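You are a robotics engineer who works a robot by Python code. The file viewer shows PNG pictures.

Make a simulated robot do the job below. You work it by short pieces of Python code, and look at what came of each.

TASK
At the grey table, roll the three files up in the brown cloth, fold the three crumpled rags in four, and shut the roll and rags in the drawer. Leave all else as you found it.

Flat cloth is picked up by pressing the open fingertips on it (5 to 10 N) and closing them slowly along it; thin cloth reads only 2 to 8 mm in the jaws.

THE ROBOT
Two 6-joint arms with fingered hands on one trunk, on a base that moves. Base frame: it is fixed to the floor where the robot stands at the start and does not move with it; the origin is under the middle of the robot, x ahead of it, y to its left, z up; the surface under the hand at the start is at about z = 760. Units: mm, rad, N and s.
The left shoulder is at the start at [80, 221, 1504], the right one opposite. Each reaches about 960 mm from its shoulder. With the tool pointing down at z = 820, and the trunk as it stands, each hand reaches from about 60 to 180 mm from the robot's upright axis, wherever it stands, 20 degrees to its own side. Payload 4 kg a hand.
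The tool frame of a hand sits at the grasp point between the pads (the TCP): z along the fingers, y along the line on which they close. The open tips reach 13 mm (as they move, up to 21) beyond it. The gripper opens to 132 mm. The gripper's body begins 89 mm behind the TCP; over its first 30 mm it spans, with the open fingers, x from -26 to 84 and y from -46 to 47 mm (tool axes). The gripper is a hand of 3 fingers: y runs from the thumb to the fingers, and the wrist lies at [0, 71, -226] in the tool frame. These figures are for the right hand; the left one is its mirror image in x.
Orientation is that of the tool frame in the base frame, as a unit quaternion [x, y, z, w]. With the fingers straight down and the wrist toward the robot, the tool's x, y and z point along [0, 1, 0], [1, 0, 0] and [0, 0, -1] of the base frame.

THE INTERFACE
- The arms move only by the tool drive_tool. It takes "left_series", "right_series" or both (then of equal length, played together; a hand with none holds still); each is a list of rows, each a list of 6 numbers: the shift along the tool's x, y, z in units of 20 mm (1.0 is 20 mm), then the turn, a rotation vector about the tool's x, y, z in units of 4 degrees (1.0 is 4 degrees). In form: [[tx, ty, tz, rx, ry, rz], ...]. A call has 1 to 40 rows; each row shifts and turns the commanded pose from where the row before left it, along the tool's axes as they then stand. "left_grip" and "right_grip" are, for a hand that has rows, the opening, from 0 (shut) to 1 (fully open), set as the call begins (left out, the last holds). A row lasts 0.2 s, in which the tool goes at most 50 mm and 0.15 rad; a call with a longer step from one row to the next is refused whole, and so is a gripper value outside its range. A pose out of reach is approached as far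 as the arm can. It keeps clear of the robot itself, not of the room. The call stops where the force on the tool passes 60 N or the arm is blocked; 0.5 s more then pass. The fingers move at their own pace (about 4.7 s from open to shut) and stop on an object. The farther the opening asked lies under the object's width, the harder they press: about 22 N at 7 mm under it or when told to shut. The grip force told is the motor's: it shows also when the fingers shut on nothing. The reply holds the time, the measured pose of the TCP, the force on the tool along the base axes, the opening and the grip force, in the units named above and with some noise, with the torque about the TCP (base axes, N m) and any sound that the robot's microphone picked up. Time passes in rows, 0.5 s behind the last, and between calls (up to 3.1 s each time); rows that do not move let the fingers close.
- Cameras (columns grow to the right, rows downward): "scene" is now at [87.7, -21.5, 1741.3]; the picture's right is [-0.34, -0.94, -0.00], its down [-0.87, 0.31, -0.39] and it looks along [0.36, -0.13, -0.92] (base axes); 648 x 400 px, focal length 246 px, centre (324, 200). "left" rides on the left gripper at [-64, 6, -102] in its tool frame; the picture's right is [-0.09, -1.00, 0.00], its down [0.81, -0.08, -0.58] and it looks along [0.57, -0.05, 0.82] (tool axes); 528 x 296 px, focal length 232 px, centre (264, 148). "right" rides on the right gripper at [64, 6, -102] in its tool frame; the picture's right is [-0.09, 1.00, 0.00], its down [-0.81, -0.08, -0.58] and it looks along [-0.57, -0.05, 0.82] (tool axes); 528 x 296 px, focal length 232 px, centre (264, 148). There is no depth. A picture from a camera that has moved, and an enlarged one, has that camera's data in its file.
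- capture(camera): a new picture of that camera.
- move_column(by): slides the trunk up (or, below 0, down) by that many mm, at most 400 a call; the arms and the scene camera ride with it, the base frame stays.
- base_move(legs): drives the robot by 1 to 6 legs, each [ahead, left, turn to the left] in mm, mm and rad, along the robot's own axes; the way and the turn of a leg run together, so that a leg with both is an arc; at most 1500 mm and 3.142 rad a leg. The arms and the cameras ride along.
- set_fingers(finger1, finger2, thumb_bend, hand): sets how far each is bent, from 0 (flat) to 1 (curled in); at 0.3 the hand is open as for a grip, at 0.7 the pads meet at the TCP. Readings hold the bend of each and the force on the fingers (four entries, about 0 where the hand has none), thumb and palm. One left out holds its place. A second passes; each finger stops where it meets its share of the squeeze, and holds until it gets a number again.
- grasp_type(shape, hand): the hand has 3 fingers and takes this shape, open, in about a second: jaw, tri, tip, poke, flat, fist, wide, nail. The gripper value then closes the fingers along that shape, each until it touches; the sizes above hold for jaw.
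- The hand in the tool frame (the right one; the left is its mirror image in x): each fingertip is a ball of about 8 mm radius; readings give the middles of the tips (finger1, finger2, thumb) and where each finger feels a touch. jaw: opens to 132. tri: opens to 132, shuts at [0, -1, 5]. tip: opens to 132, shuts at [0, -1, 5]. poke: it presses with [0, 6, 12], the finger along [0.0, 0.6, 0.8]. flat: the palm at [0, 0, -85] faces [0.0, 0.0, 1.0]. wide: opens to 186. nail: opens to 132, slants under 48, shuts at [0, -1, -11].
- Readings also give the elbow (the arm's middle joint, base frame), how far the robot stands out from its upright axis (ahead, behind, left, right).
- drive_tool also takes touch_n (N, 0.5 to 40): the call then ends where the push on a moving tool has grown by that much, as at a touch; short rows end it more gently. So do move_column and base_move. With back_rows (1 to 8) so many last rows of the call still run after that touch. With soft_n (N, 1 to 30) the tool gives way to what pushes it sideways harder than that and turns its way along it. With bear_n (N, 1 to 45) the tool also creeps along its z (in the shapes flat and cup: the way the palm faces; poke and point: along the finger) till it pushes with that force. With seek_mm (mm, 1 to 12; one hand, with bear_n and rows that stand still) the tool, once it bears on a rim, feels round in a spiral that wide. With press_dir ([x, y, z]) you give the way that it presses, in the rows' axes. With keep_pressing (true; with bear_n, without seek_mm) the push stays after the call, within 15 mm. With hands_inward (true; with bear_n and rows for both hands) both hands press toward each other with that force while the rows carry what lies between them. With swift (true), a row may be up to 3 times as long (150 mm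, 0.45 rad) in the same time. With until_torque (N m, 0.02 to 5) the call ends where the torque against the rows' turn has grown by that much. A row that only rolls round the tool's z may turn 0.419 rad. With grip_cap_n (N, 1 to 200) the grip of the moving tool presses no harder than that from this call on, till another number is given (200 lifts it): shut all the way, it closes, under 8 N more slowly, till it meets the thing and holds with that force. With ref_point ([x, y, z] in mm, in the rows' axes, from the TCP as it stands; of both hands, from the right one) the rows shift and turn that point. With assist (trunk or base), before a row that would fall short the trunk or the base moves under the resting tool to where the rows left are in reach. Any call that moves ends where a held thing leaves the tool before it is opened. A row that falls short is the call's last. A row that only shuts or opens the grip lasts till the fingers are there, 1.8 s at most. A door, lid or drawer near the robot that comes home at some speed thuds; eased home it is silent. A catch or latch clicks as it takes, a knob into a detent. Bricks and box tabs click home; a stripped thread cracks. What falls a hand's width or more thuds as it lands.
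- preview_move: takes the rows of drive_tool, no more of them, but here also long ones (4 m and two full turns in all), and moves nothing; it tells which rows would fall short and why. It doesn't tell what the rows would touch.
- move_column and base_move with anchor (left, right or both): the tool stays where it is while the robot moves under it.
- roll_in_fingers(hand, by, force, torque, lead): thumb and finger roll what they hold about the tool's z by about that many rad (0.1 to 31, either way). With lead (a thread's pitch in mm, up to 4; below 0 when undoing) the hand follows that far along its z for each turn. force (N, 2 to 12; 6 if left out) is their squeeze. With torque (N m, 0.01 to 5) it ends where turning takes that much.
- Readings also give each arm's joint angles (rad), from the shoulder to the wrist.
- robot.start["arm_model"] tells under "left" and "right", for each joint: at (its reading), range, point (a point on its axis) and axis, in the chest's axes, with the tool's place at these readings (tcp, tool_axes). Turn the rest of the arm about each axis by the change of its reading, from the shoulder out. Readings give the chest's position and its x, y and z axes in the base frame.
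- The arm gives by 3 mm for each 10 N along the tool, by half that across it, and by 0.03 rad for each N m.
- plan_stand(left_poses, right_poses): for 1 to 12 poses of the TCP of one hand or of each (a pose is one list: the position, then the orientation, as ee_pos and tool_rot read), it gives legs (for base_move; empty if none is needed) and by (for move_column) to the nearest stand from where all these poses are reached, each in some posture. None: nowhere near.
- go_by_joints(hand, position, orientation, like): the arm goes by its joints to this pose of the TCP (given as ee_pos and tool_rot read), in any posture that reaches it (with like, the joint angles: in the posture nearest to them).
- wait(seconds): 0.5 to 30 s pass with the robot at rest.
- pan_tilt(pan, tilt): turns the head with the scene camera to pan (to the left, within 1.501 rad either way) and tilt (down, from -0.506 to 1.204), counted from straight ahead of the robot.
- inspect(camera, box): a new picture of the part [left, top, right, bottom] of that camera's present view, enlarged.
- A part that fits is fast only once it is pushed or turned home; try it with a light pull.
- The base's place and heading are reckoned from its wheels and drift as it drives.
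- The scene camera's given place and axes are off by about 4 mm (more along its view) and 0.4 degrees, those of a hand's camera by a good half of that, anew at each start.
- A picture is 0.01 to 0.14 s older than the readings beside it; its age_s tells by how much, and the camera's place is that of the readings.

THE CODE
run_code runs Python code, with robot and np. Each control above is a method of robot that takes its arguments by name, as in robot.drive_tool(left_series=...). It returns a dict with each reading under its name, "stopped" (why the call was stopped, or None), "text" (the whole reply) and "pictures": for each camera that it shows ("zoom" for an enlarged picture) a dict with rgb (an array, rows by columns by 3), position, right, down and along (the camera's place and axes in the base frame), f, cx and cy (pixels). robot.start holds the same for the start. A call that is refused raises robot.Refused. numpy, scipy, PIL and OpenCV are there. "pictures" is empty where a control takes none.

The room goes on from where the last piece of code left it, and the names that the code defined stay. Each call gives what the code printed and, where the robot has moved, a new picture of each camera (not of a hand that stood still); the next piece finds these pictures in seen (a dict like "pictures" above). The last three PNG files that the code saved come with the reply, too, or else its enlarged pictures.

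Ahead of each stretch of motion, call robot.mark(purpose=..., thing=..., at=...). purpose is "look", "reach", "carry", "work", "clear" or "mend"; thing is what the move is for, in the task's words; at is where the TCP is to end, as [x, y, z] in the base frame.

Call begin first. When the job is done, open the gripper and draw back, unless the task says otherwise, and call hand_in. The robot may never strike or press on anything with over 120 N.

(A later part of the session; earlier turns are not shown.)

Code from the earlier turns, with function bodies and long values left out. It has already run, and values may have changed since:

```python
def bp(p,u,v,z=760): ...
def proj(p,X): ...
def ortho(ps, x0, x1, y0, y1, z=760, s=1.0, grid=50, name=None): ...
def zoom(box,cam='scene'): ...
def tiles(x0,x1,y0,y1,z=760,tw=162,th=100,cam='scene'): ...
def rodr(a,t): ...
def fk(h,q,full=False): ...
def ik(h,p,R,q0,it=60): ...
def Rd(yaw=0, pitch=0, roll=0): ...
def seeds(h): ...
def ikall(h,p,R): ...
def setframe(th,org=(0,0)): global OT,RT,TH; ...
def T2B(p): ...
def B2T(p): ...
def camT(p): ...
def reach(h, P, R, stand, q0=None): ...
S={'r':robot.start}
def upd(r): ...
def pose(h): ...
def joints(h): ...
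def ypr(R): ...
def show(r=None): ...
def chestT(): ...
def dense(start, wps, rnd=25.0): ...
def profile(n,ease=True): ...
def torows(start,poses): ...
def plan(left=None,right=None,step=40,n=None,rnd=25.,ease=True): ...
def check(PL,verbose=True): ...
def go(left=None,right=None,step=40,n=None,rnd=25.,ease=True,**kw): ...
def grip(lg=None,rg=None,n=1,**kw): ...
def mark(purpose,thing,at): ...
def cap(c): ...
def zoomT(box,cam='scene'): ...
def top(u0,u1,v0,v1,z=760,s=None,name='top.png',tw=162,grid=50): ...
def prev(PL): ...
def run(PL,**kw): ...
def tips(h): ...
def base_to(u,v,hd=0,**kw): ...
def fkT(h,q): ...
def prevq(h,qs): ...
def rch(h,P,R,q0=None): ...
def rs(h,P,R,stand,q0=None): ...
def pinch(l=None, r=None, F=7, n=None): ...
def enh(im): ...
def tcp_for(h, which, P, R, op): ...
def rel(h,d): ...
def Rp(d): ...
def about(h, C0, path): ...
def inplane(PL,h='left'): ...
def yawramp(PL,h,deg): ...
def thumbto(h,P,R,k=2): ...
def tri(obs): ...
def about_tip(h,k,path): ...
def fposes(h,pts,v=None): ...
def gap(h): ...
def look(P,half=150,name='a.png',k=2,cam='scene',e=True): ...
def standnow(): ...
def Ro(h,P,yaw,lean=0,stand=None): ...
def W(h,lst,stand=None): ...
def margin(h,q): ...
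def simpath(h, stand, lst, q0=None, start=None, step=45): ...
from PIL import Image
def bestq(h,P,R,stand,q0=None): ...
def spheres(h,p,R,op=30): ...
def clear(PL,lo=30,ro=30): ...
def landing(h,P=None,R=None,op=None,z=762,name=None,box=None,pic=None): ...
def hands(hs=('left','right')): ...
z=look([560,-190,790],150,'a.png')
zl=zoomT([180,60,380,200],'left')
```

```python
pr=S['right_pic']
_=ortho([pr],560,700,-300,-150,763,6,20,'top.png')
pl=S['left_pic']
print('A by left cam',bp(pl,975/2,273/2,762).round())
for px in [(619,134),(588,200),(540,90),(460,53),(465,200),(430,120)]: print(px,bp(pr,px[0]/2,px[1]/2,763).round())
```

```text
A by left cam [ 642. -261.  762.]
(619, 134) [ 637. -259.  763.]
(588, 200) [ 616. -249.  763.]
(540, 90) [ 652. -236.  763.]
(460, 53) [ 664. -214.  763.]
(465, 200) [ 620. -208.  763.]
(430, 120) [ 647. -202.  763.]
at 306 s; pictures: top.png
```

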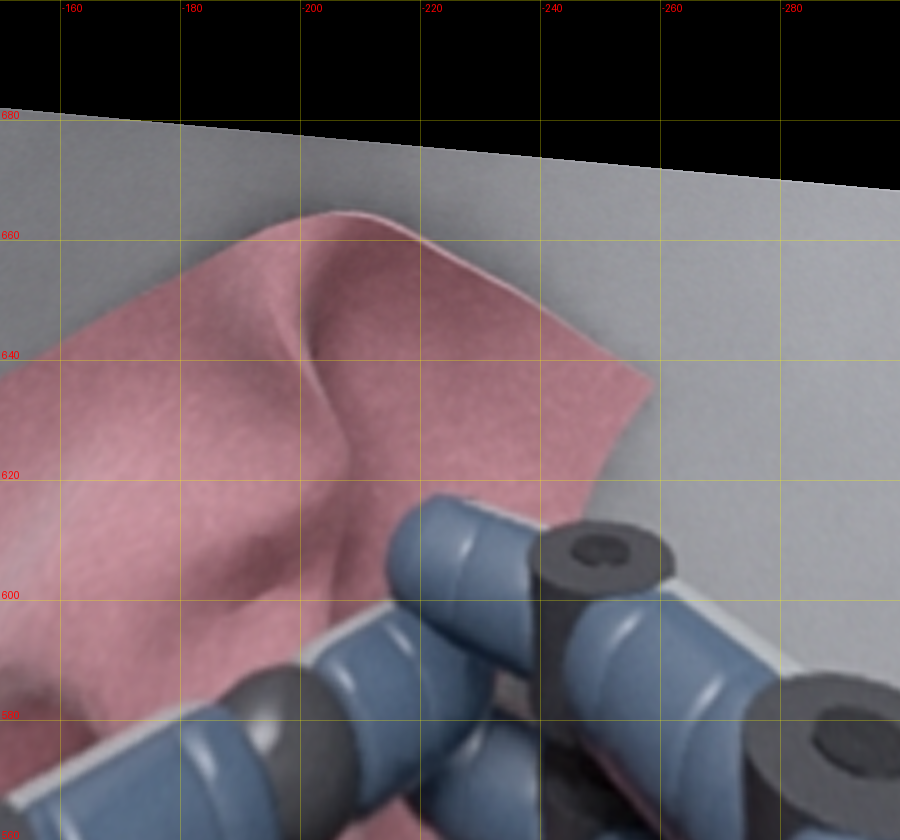

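```python
def wr(h):
    return B2T(np.array(S['r'][h+'_contact_force'],float)),B2T(np.array(S['r'][h+'_ft_torque'],float))
def cop(h,w0):
    F,T=wr(h);F=F-w0[0];T=T-w0[1];R=pose(h)[1];f=R.T@F;t=R.T@T
    # contact 13 mm beyond the TCP: t = r x f
    y=(t[0]*1000+13*f[1])/f[2];x=(13*f[0]-t[1]*1000)/f[2]
    return 'Fz %.1f cop x %.0f y %.0f'%(F[2],x,y)
mark('mend','pink rag',[625,-216,775])
go(right=W('right',[(624,-220,800,-74,0),(625,-217,783,-74,0)]),step=14,rnd=6,rg=31,hold=1)
w0=wr('right')
go(right=W('right',[(625,-216,776,-74,0)]),step=7,rg=31,hold=1,bear_n=8)
print(cop('right',w0));hands(['right'])
```

```text
t 308.3 stopped: None | base [ 135. -174.] -0.2 chest z 1554.9
  left [ 532.5 -131.5  806.4] ypr [ 1.347e+02  2.000e-01 -1.000e-01] open 0.0 gripF 22.0 F [1.  2.2 2.1] ff [0.1, 0.0, 0.0, 0.1, 0.0, 0.1] q [-0.44 -0.16  1.4   0.38 -0.61  2.55]
  right [ 624.6 -216.9  783. ] ypr [-74.4  -0.    0. ] open 30.4 gripF 0.0 F [-1.8 -3.6 -1.7] ff [0.0, 0.1, 0.1, 0.0, 0.1, 0.1] q [-0.26  0.36  0.68  0.77 -1.18  1.2 ]
   right joints allow a turn about the tool's z of: [1.222, -0.349]
t 309.5 stopped: None | base [ 135. -174.] -0.2 chest z 1555.2
  left [ 531.3 -131.8  806.7] ypr [ 1.347e+02  1.000e-01 -1.000e-01] open 0.0 gripF 21.9 F [1.8 2.3 2. ] ff [0.1, 0.1, 0.1, 0.1, 0.0, 0.0] q [-0.44 -0.15  1.39  0.39 -0.61  2.54]
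  right [ 628.2 -214.7  774.3] ypr [-73.8  -0.1   0.1] open 32.1 gripF 0.1 F [-7.  -6.1 25.7] ff [0.0, 0.1, 0.1, 0.0, 0.0, 0.0] q [-0.26  0.44  0.5   0.8  -1.11  1.12]
   right joints allow a turn about the tool's z of: [1.222, 0.0]
Fz 27.4 cop x 1 y 0
gaps 7.6 45.9
at 310 s; pictures: scene, right, right.png
```

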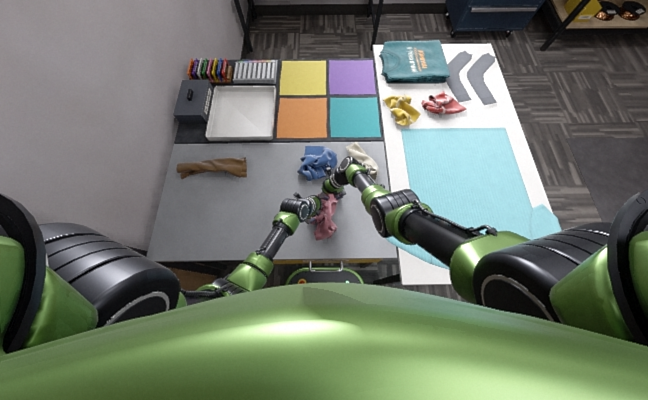

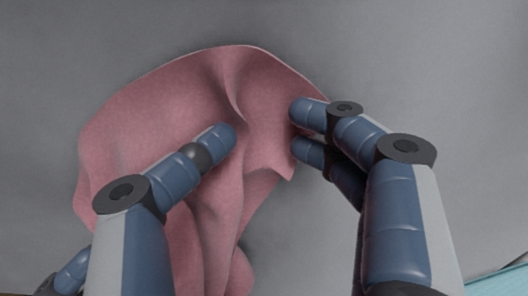

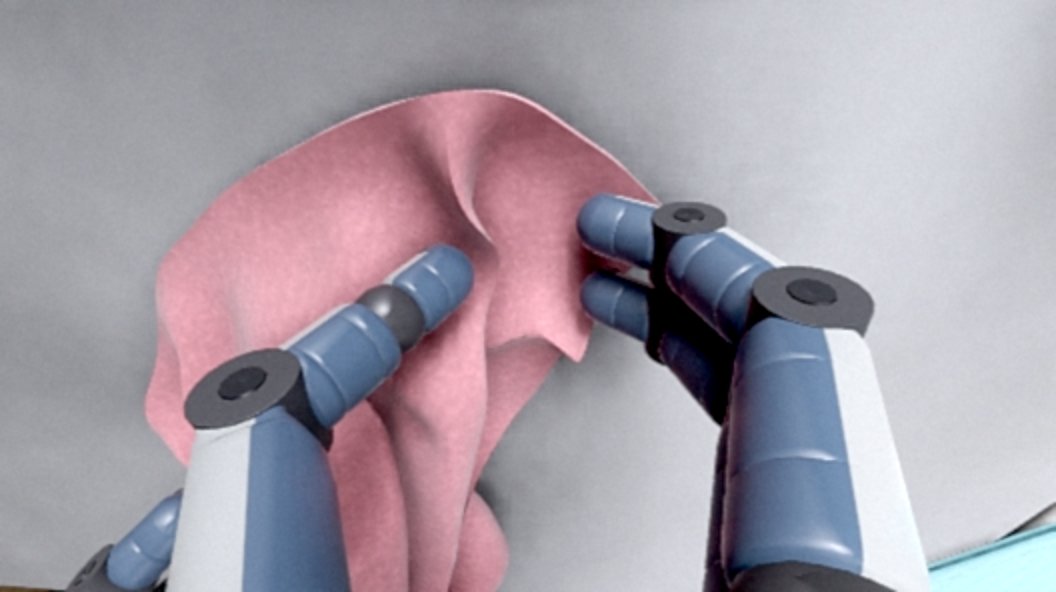

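```python
mark('mend','pink rag',[626,-215,775])
pinch(r=31,F=8)
print(cop('right',w0),S['r']['right_fingertips']);hands(['right'])
```

```text
t 310.5 stopped: None | base [ 135. -174.] -0.2 chest z 1554.7
  left [ 532.4 -131.4  806.7] ypr [ 1.348e+02  2.000e-01 -1.000e-01] open 0.0 gripF 22.1 F [1.5 2.8 1.6] ff [0.0, 0.0, 0.0, 0.0, 0.0, 0.0] q [-0.44 -0.15  1.4   0.38 -0.61  2.55]
  right [ 627.7 -215.1  776. ] ypr [-73.8  -0.1   0.1] open 29.0 gripF 0.0 F [-0.4 -3.9  5. ] ff [0.0, 0.0, 0.1, 0.1, 0.0, 0.1] q [-0.26  0.4   0.57  0.79 -1.14  1.14]
   right joints allow a turn about the tool's z of: [1.222, -0.175]
t 313.3 stopped: None | base [ 135. -174.] -0.2 chest z 1554.9
  left [ 532.4 -131.6  806.7] ypr [ 1.347e+02  2.000e-01 -1.000e-01] open 0.0 gripF 22.3 F [1.5 3.  2.3] ff [0.0, 0.1, 0.0, 0.1, 0.0, 0.0] q [-0.44 -0.15  1.4   0.39 -0.61  2.55]
  right [ 627.1 -215.7  774.2] ypr [-73.8  -0.    0. ] open 0.0 gripF 22.1 F [-0.8 -4.8  5.4] ff [0.0, 0.0, 0.1, 0.0, 0.0, 0.1] q [-0.27  0.41  0.55  0.79 -1.13  1.14]
   right joints allow a turn about the tool's z of: [1.222, -0.175]
Fz 7.1 cop x -9 y -6 [[12.0, 3.1, 3.6], [-11.9, 0.4, 3.3], [-0.5, -4.4, 1.9]]
gaps 7.6 6.2
at 313 s; pictures: scene, right, right.png
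```

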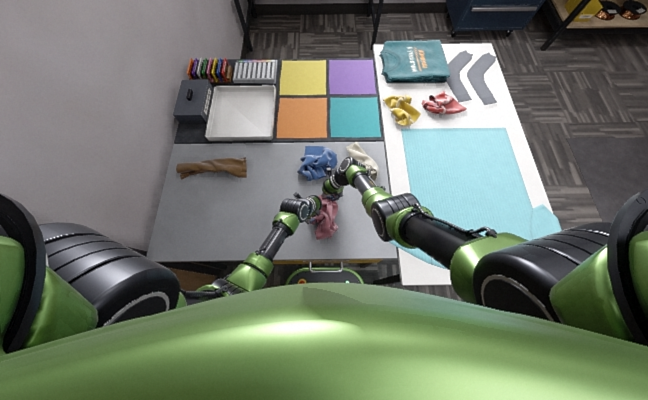

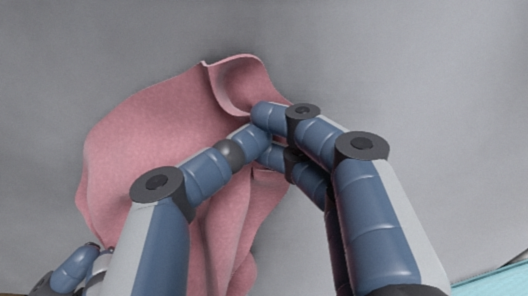

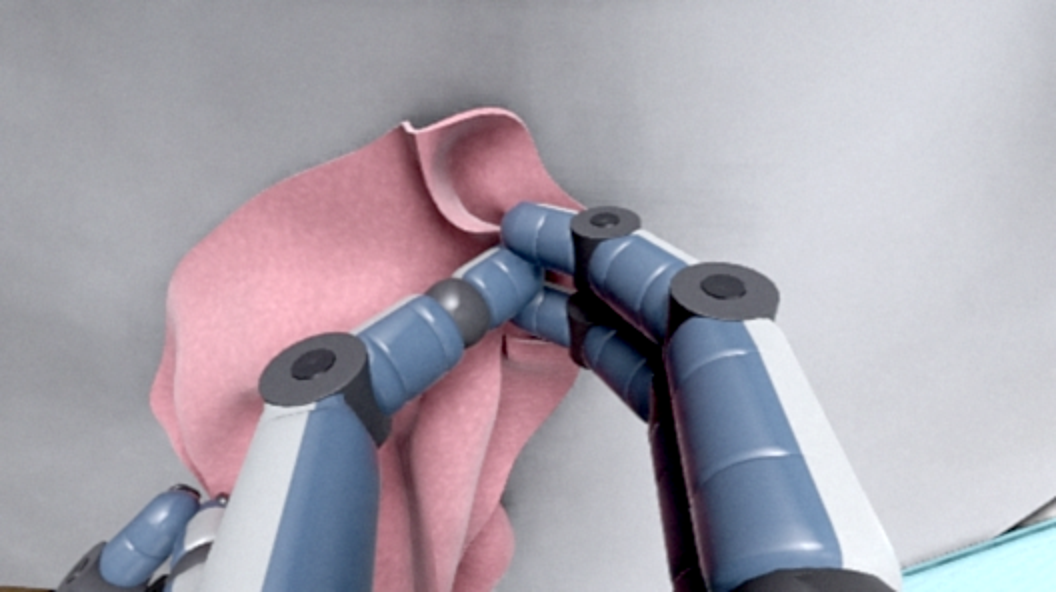

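```python
mark('work','pink rag',[624,-216,810])
go(right=W('right',[(623,-215,810,-74,0)]),step=10)
hands(['right']);print(S['r']['right_fingertips']);z=look([610,-210,790],80,'a.png')
```

```text
t 315.0 stopped: None | base [ 135. -174.] -0.2 chest z 1554.9
  left [ 532.4 -131.5  806.6] ypr [ 1.347e+02  2.000e-01 -1.000e-01] open 0.0 gripF 21.8 F [1.5 2.2 2.5] ff [0.0, 0.0, 0.0, 0.1, 0.0, 0.0] q [-0.44 -0.15  1.4   0.38 -0.61  2.55]
  right [ 621.4 -215.3  807.3] ypr [-73.8  -0.   -0.1] open 0.0 gripF 22.3 F [-1.8 -3.2 -2.6] ff [0.1, 0.1, 0.1, 0.0, 0.0, 0.0] q [-0.27  0.28  0.88  0.74 -1.27  1.29]
   right joints allow a turn about the tool's z of: [1.222, -0.873]
gaps 7.6 5.8
[[12.2, 2.3, 2.7], [-11.9, 0.4, 3.3], [-0.5, -4.4, 1.9]]
at 315 s; pictures: scene, right, right.png, a.png
```

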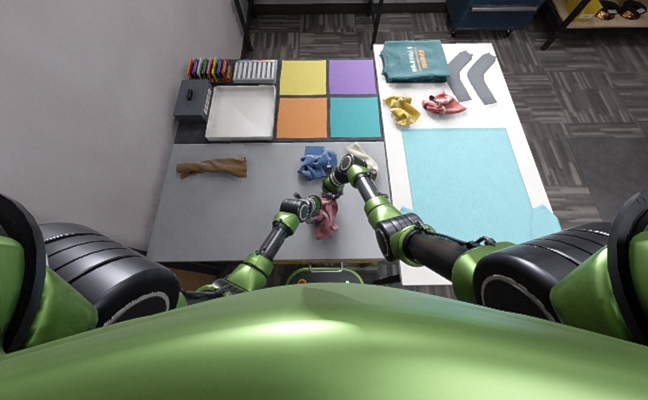

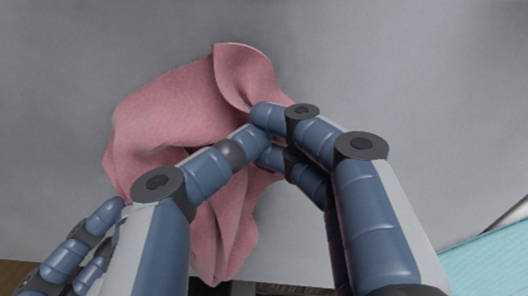

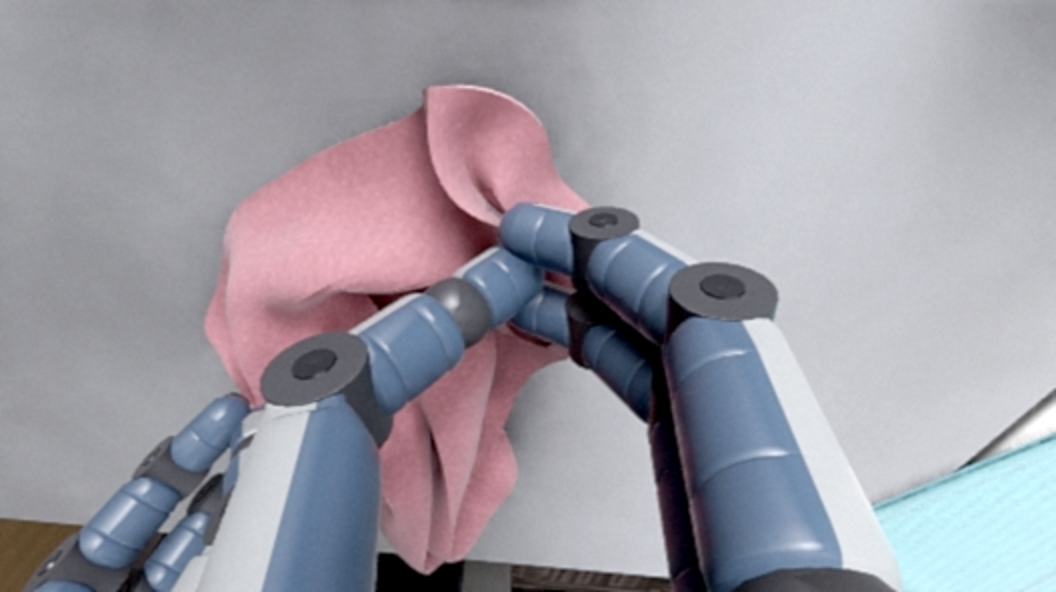

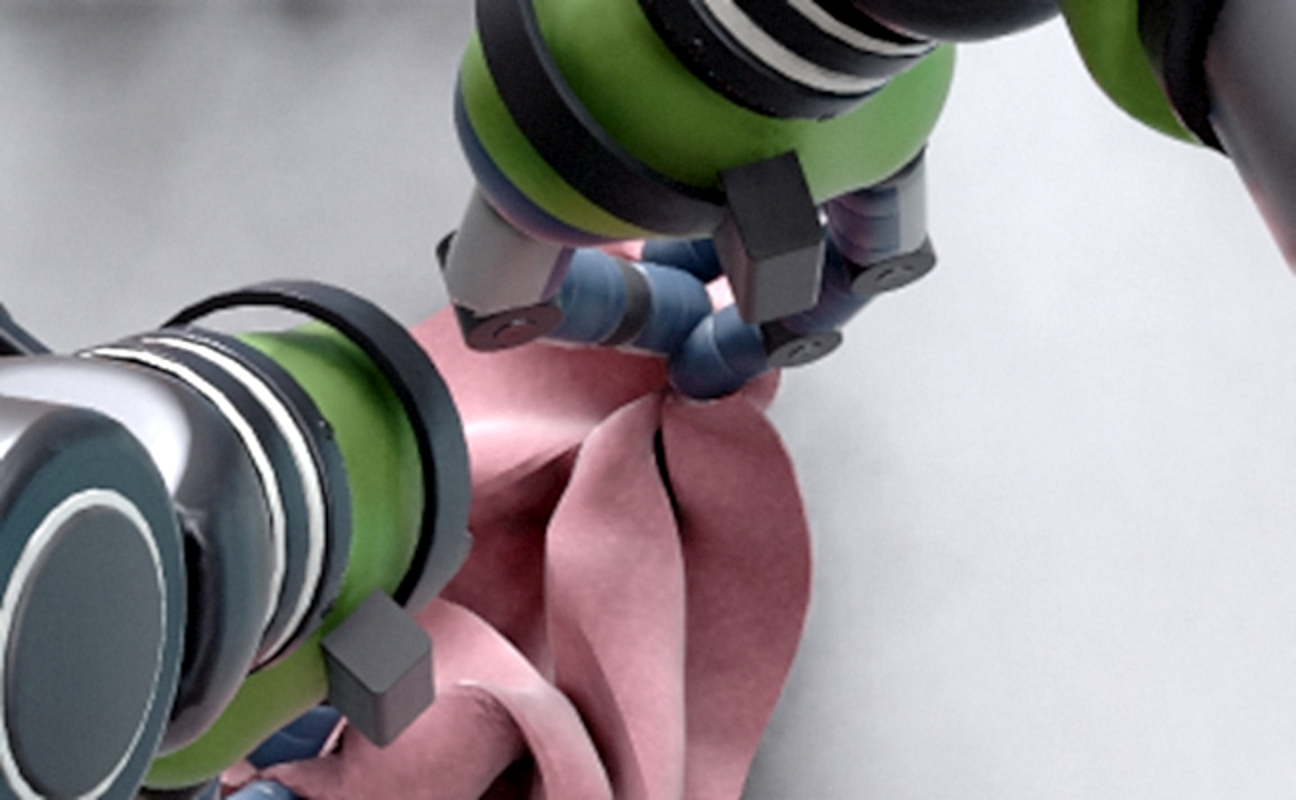

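```python
PL=plan(left=W('left',[(545,-124,860,122,6),(578,-98,960,78,22),(600,-85,1050,45,33)]),right=W('right',[(619,-228,860,-70,6),(610,-258,960,-56,22),(600,-275,1050,-45,33)]),step=32)
print(clear(PL,0,0),prev(PL))
mark('work','pink rag',[600,-85,1050])
run(PL)
hands();z=look([600,-180,930],220,'a.png')
```

```text
[ 23  26  28  31  33  37  41  46  52  58  65  73  80  86  92  98  99  99
 100 100] []
t 319.4 stopped: None | base [ 135. -174.] -0.2 chest z 1554.9
  left [ 600.1  -85.  1049.5] ypr [ 49.1  13.9 -30. ] open 0.0 gripF 22.2 F [ 1.   0.3 -0.6] ff [0.0, 0.0, 0.1, 0.0, 0.0, 0.0] q [-0.12 -0.16  2.07  0.66 -1.78  0.92]
  right [ 598.5 -274.7 1049.8] ypr [-49.   14.6  30.2] open 0.0 gripF 21.8 F [-1.8 -3.  -0.6] ff [0.0, 0.1, 0.1, 0.0, 0.0, 0.1] q [-0.12 -0.17  2.08  0.65 -1.78  0.9 ]
   left joints allow a turn about the tool's z of: [0.524, -1.745] | right joints allow a turn about the tool's z of: [1.745, -0.524]
gaps 7.6 3.3
at 320 s; pictures: scene, right, left, left.png, right.png, a.png
```

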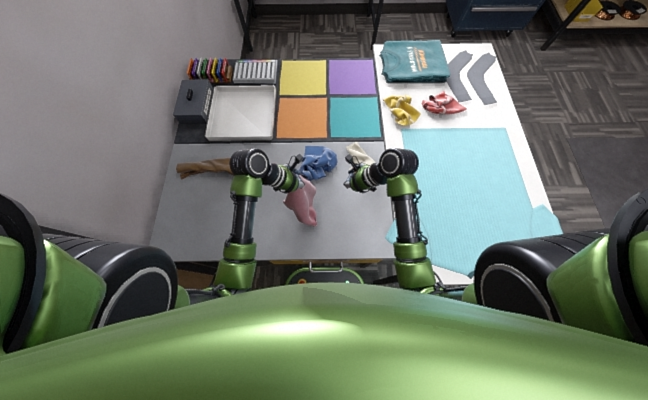

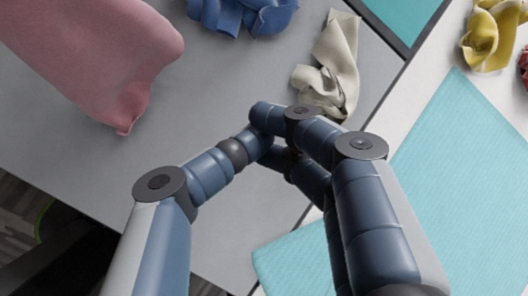

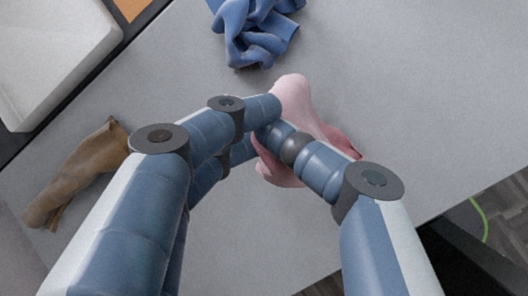

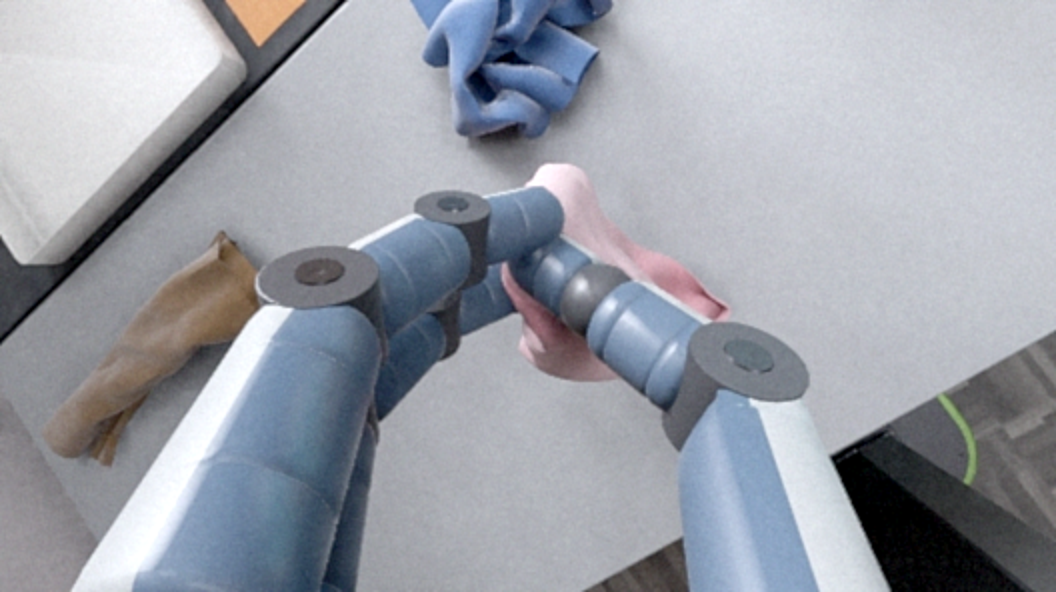

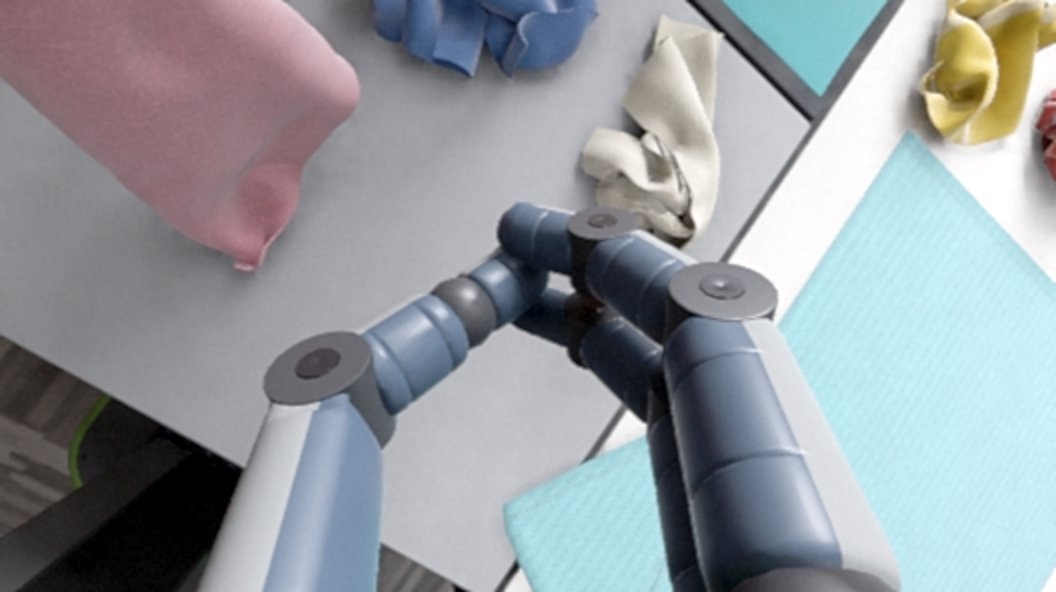

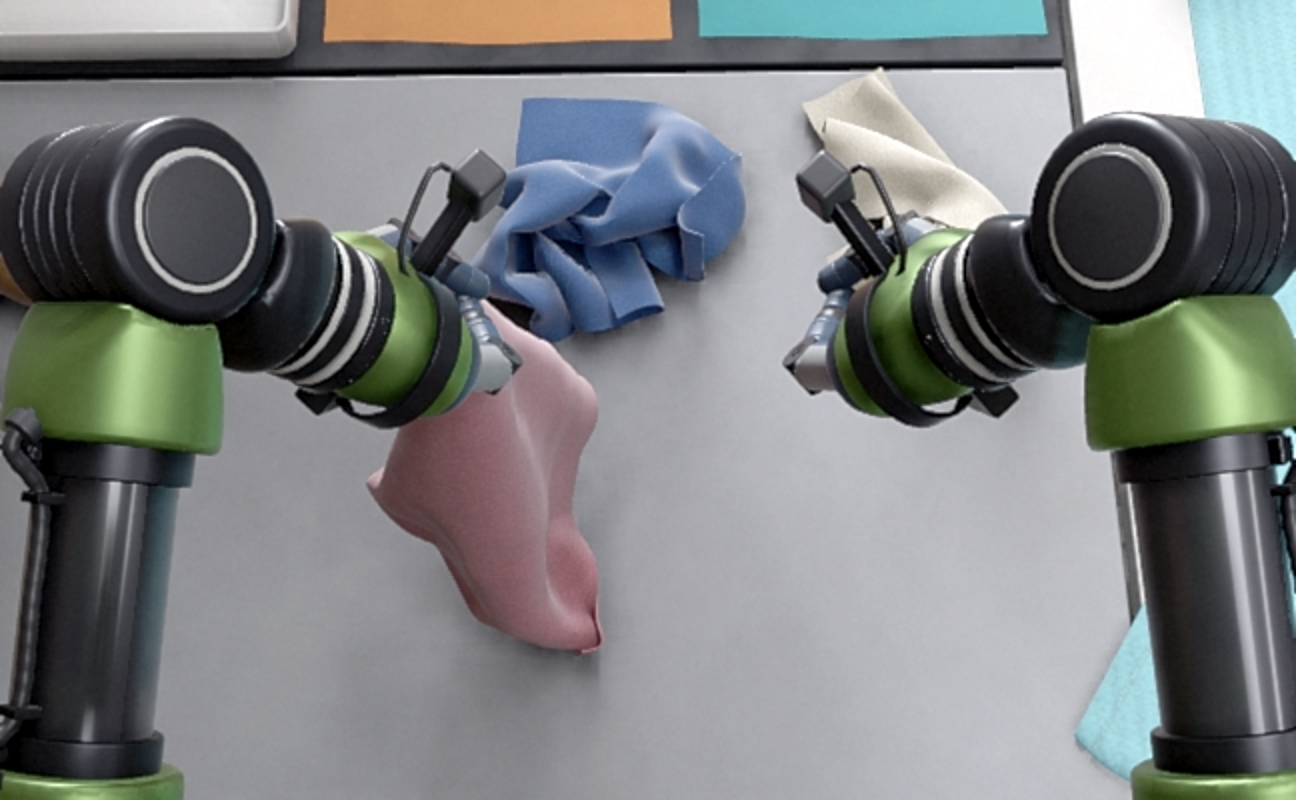

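```python
zs=look([590,-100,900],120,'a.png')
zr=zoomT([0,0,240,150],'right');Image.fromarray(enh(zr['rgb'])).resize((1056,592),Image.BICUBIC).save('zr.png')
zl=zoomT([200,50,420,200],'left');Image.fromarray(enh(zl['rgb'])).resize((1056,592),Image.BICUBIC).save('zl.png')
print(zs['position'],zr['position'],zl['position'],S['r']['left_fingertips'])
```

```text
[ 225.34454791 -178.34667008 1791.        ] [ 584.64613096 -253.89249999 1168.3       ] [ 587.63510967 -105.51866131 1168.1       ] [[-12.0, -0.7, 4.6], [12.6, 6.9, 6.0], [0.0, -4.5, 2.8]]
at 323 s; pictures: a.png, zr.png, zl.png
```

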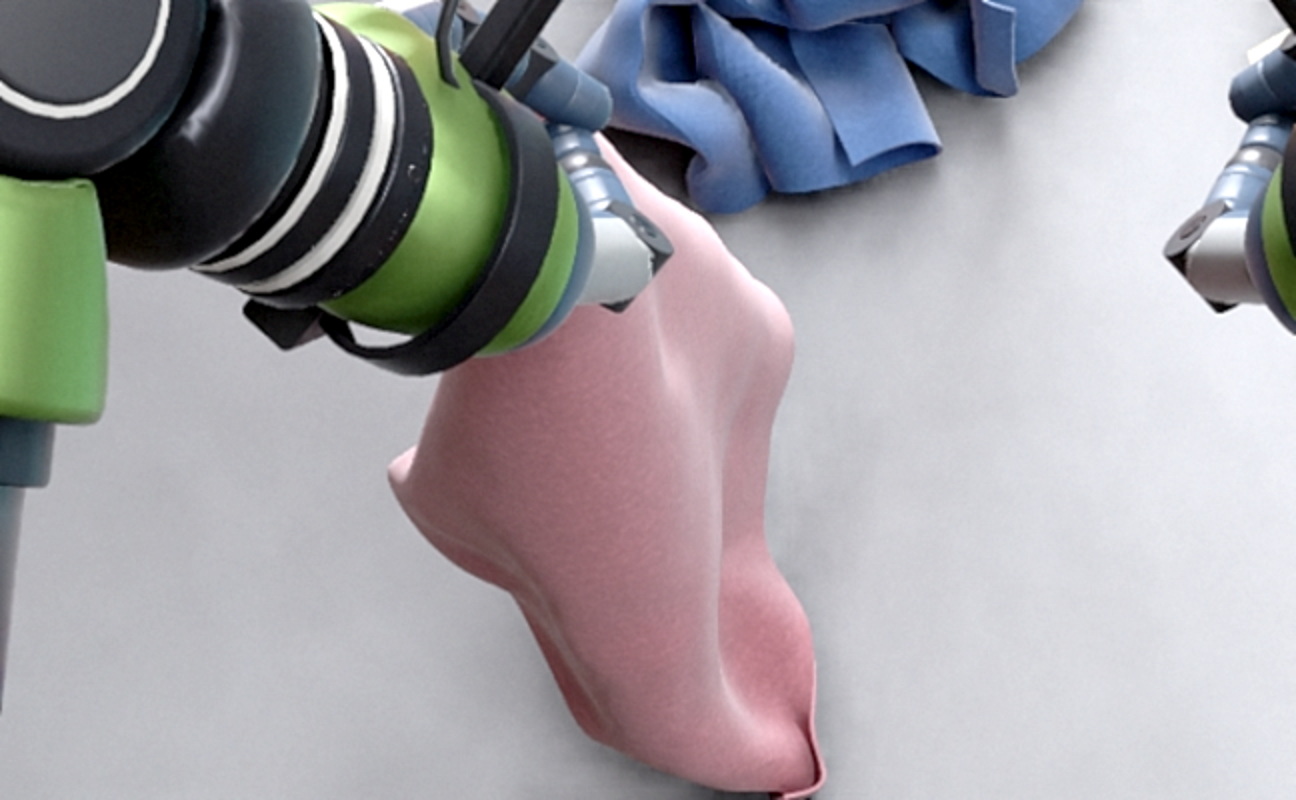

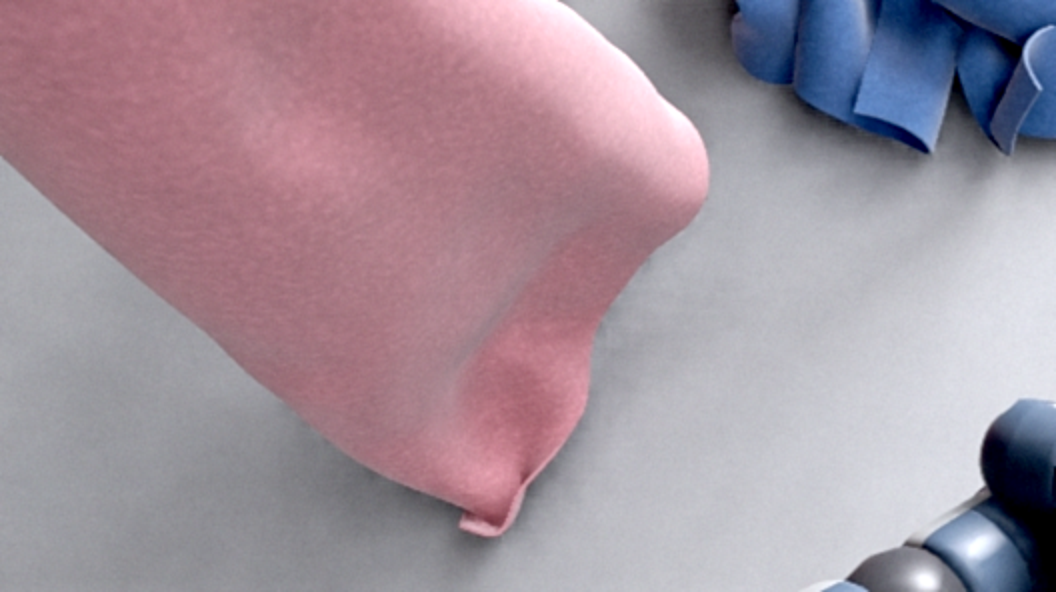

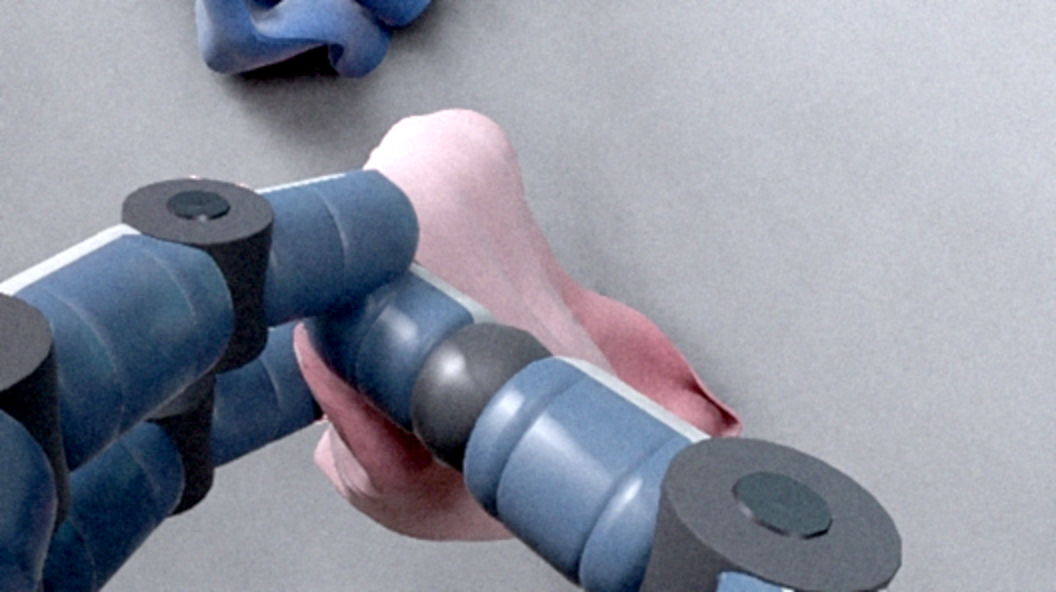

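```python
st=standnow();print(st)
Lp=[(630,-180,1075,0,35),(655,-262,1070,-45,35),(610,-222,985,-45,30),(500,-120,850,-45,22),(445,-62,792,-45,15)]
Rp_=[(560,-400,1010,-60,25),(500,-450,930,-80,12),(450,-430,900,-90,5)]
for k in range(1,len(Lp)+1): print(simpath('left',st,Lp[:k]))
print(simpath('right',st,Rp_))
PL=plan(left=W('left',Lp),right=W('right',Rp_),step=32)
print(clear(PL,0,40),prev(PL))
```

```text
(np.float64(136.60352899291885), np.float64(-177.9043612470169), np.float64(1554.8999999999999))
(-1, np.float64(0.09), array([-0.41,  0.08,  1.93,  0.34, -2.01,  0.47]), array([ 630., -180., 1075.]))
(-1, np.float64(0.11), array([-0.64,  0.25,  1.7 , -0.12, -2.01, -0.16]), array([ 630., -180., 1075.]))
(-1, np.float64(0.11), array([-0.63,  0.11,  1.65, -0.13, -1.93, -0.16]), array([ 631., -182., 1075.]))
(-1, np.float64(0.11), array([-0.59, -0.17,  1.57, -0.15, -1.71, -0.16]), array([ 630., -180., 1075.]))
(-1, np.float64(0.11), array([-0.53, -0.23,  1.45, -0.19, -1.64, -0.2 ]), array([ 630., -182., 1075.]))
(np.float64(0.01), np.float64(0.11), array([ 0.44, -0.37,  1.86,  0.65, -1.72,  1.12]), array([ 450., -430.,  900.]))
[ 98  94  90  87  84  82  81  81  81  82  82  83  83  84  84  84  86  93
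 102 111 124 139 152 165 179 193 207 216 224 229 231] ['left hand would fall short: row 9, 11, 13 (row 9: joint 5 at its end (1 is at the shoulder); short by 6.0 mm and 0.052 rad; another posture of the arm reaches the last pose; with assist the robot looks for a place from which the rows are in reach)']
at 323 s; pictures: scene
```

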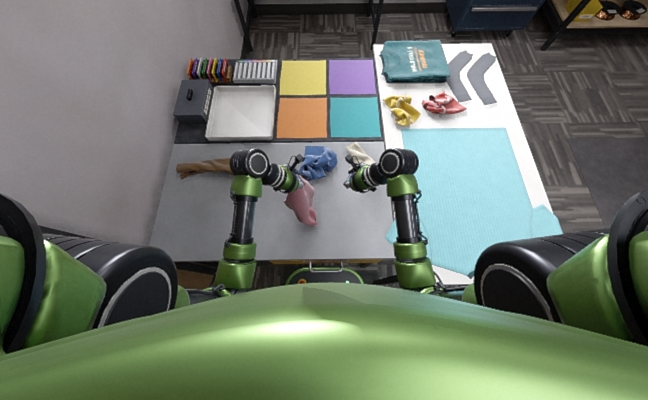

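```python
Lp=[(628,-165,1072,0,45),(650,-245,1075,-45,46)]
Rp_=[(600,-360,1045,-60,30),(590,-440,1020,-80,20)]
PL=plan(left=W('left',Lp),right=W('right',Rp_),step=36)
print(clear(PL,0,40),prev(PL))
mark('mend','pink rag',[650,-245,1075])
run(PL,rg=48)
hands();zs=look([640,-240,900],160,'a.png')
```

```text
[100 100 102 105 109 113 115 114 111 108 106 105 105 106 107 108] []
t 327.1 stopped: None | base [ 135. -174.] -0.2 chest z 1554.9
  left [ 649.5 -245.  1074.8] ypr [-50.   44.9  11.5] open 0.0 gripF 22.4 F [-0.4 -1.1 -1.9] ff [0.1, 0.0, 0.0, 0.0, 0.1, 0.0] q [-0.62  0.09  1.87 -0.13 -1.85 -0.16]
  right [ 590.3 -439.8 1020.2] ypr [-81.    5.4  19.1] open 48.3 gripF 0.1 F [-2.4 -3.8 -1.7] ff [0.0, 0.0, 0.0, 0.2, 0.0, 0.1] q [ 0.31 -0.14  2.    0.7  -1.83  1.16]
   left joints allow a turn about the tool's z of: [2.618, -3.142] | right joints allow a turn about the tool's z of: [1.745, -0.349]
gaps 7.6 64.7
at 328 s; pictures: scene, right, left, left.png, right.png, a.png
```

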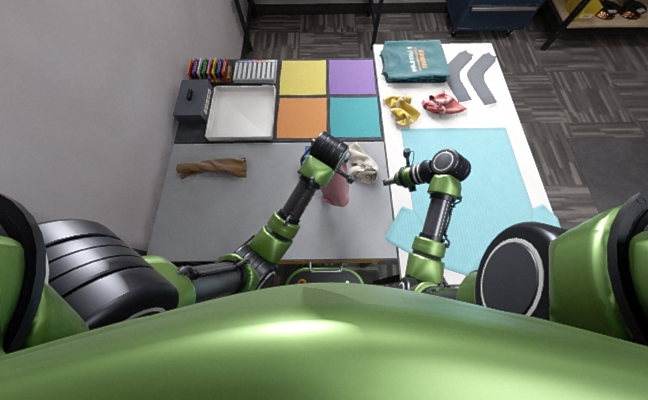

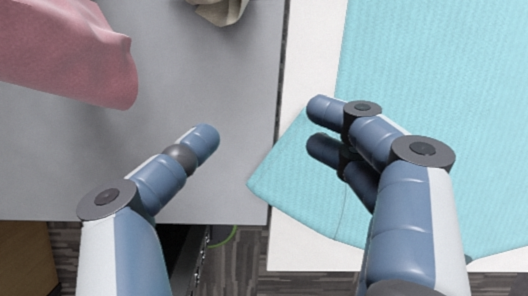

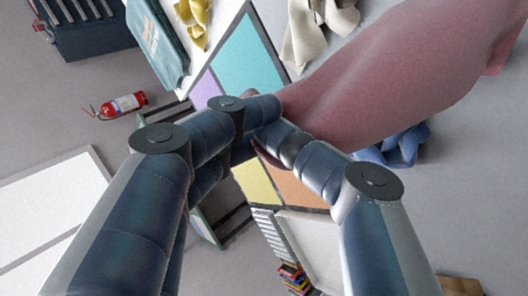

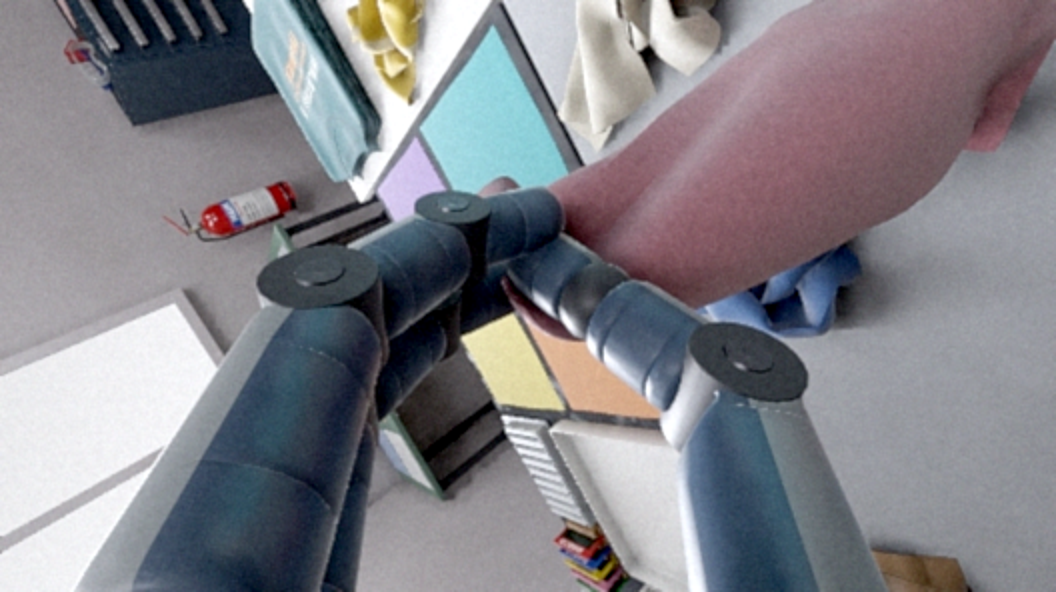

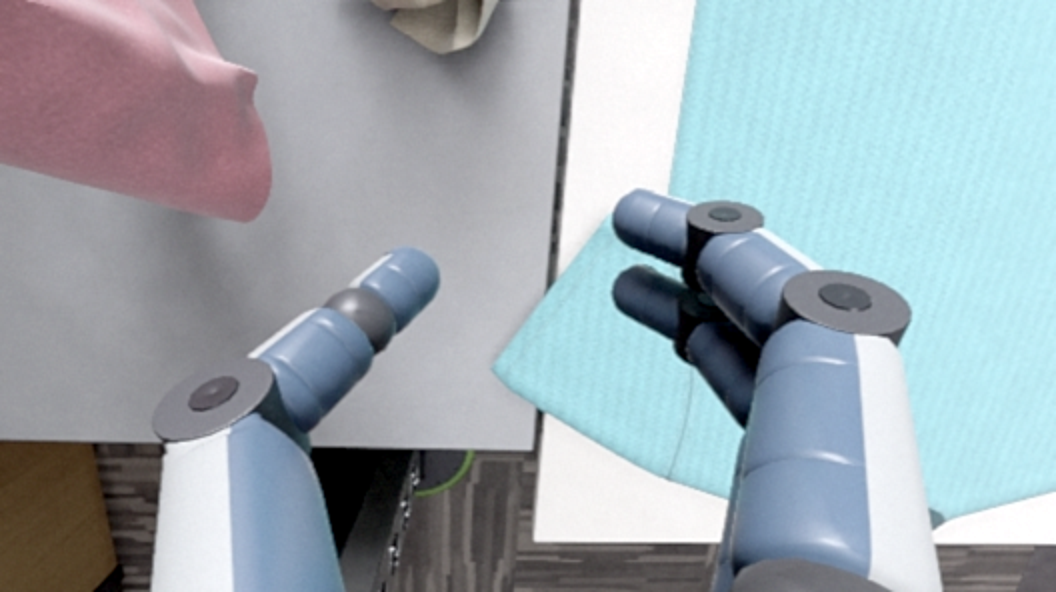

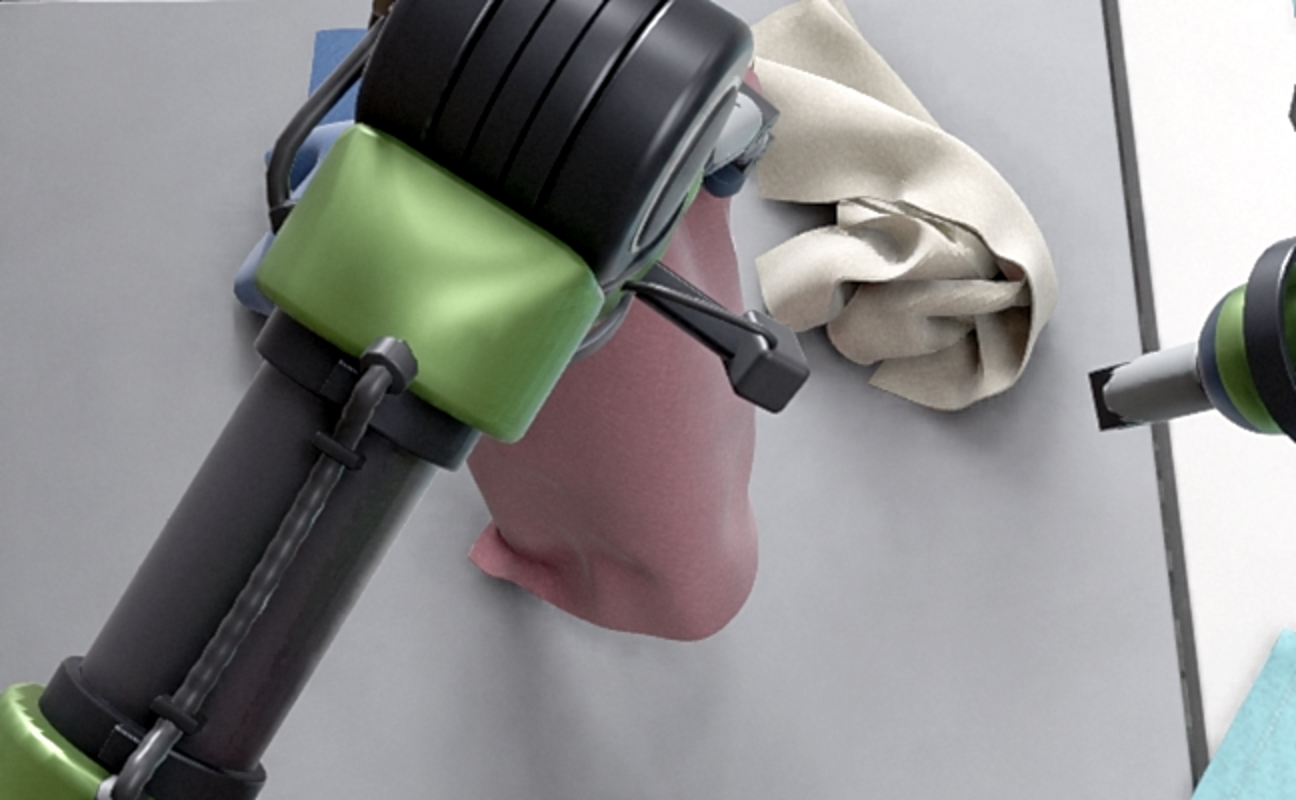

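```python
Lp=[(690,-275,1110,-45,50),(695,-280,1090,-45,50),(650,-234,1072,-45,48),(595,-176,985,-45,38),(505,-80,862,-45,25),(440,-12,795,-45,15)]
for k in range(1,len(Lp)+1): print(simpath('left',standnow(),Lp[:k]))
PL=plan(left=W('left',Lp),step=28,rnd=15)
print(clear(PL,0,48),prev(PL))
mark('mend','pink rag',[440,-12,795])
run(PL)
hands(['left']);_=top(350,760,-380,100,name='top.png')
```

```text
(np.float64(0.16), np.float64(0.06), array([-0.62,  0.21,  1.8 , -0.14, -1.83, -0.15]), array([ 669., -259., 1093.]))
(np.float64(0.17), np.float64(0.09), array([-0.63,  0.21,  1.73, -0.13, -1.77, -0.14]), array([ 676., -264., 1099.]))
(np.float64(0.17), np.float64(0.09), array([-0.61,  0.06,  1.89, -0.15, -1.8 , -0.16]), array([ 673., -262., 1097.]))
(np.float64(0.17), np.float64(0.1), array([-0.58, -0.08,  1.83, -0.17, -1.78, -0.18]), array([ 678., -266., 1100.]))
(np.float64(0.13), np.float64(0.1), array([-0.5 , -0.25,  1.67, -0.22, -1.67, -0.22]), array([505., -80., 862.]))
(np.float64(0.08), np.float64(0.1), array([-0.4 , -0.3 ,  1.51, -0.28, -1.62, -0.29]), array([440., -12., 795.]))
[103  95  88  85  97 114 127 136 147 160 175 193 209 217 227 235 244 255
 267 279 290 295] []
t 333.6 stopped: None | base [ 135. -174.] -0.2 chest z 1554.9
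  left [440.1 -12.5 794.8] ypr [-45.8  12.6   8. ] open 0.0 gripF 21.7 F [-1.4 -0.3  0. ] ff [0.0, 0.1, 0.1, 0.0, 0.0, 0.0] q [-0.4  -0.3   1.51 -0.28 -1.62 -0.28]
  right [ 590.3 -439.3 1020.3] ypr [-81.    5.4  19.1] open 48.3 gripF 0.1 F [-1.4 -3.7 -1.9] ff [0.0, 0.1, 0.0, 0.0, 0.0, 0.1] q [ 0.31 -0.14  2.    0.7  -1.83  1.16]
   left joints allow a turn about the tool's z of: [2.443, -3.491]
gaps 7.6 64.7
at 334 s; pictures: scene, left, left.png, top.png
```

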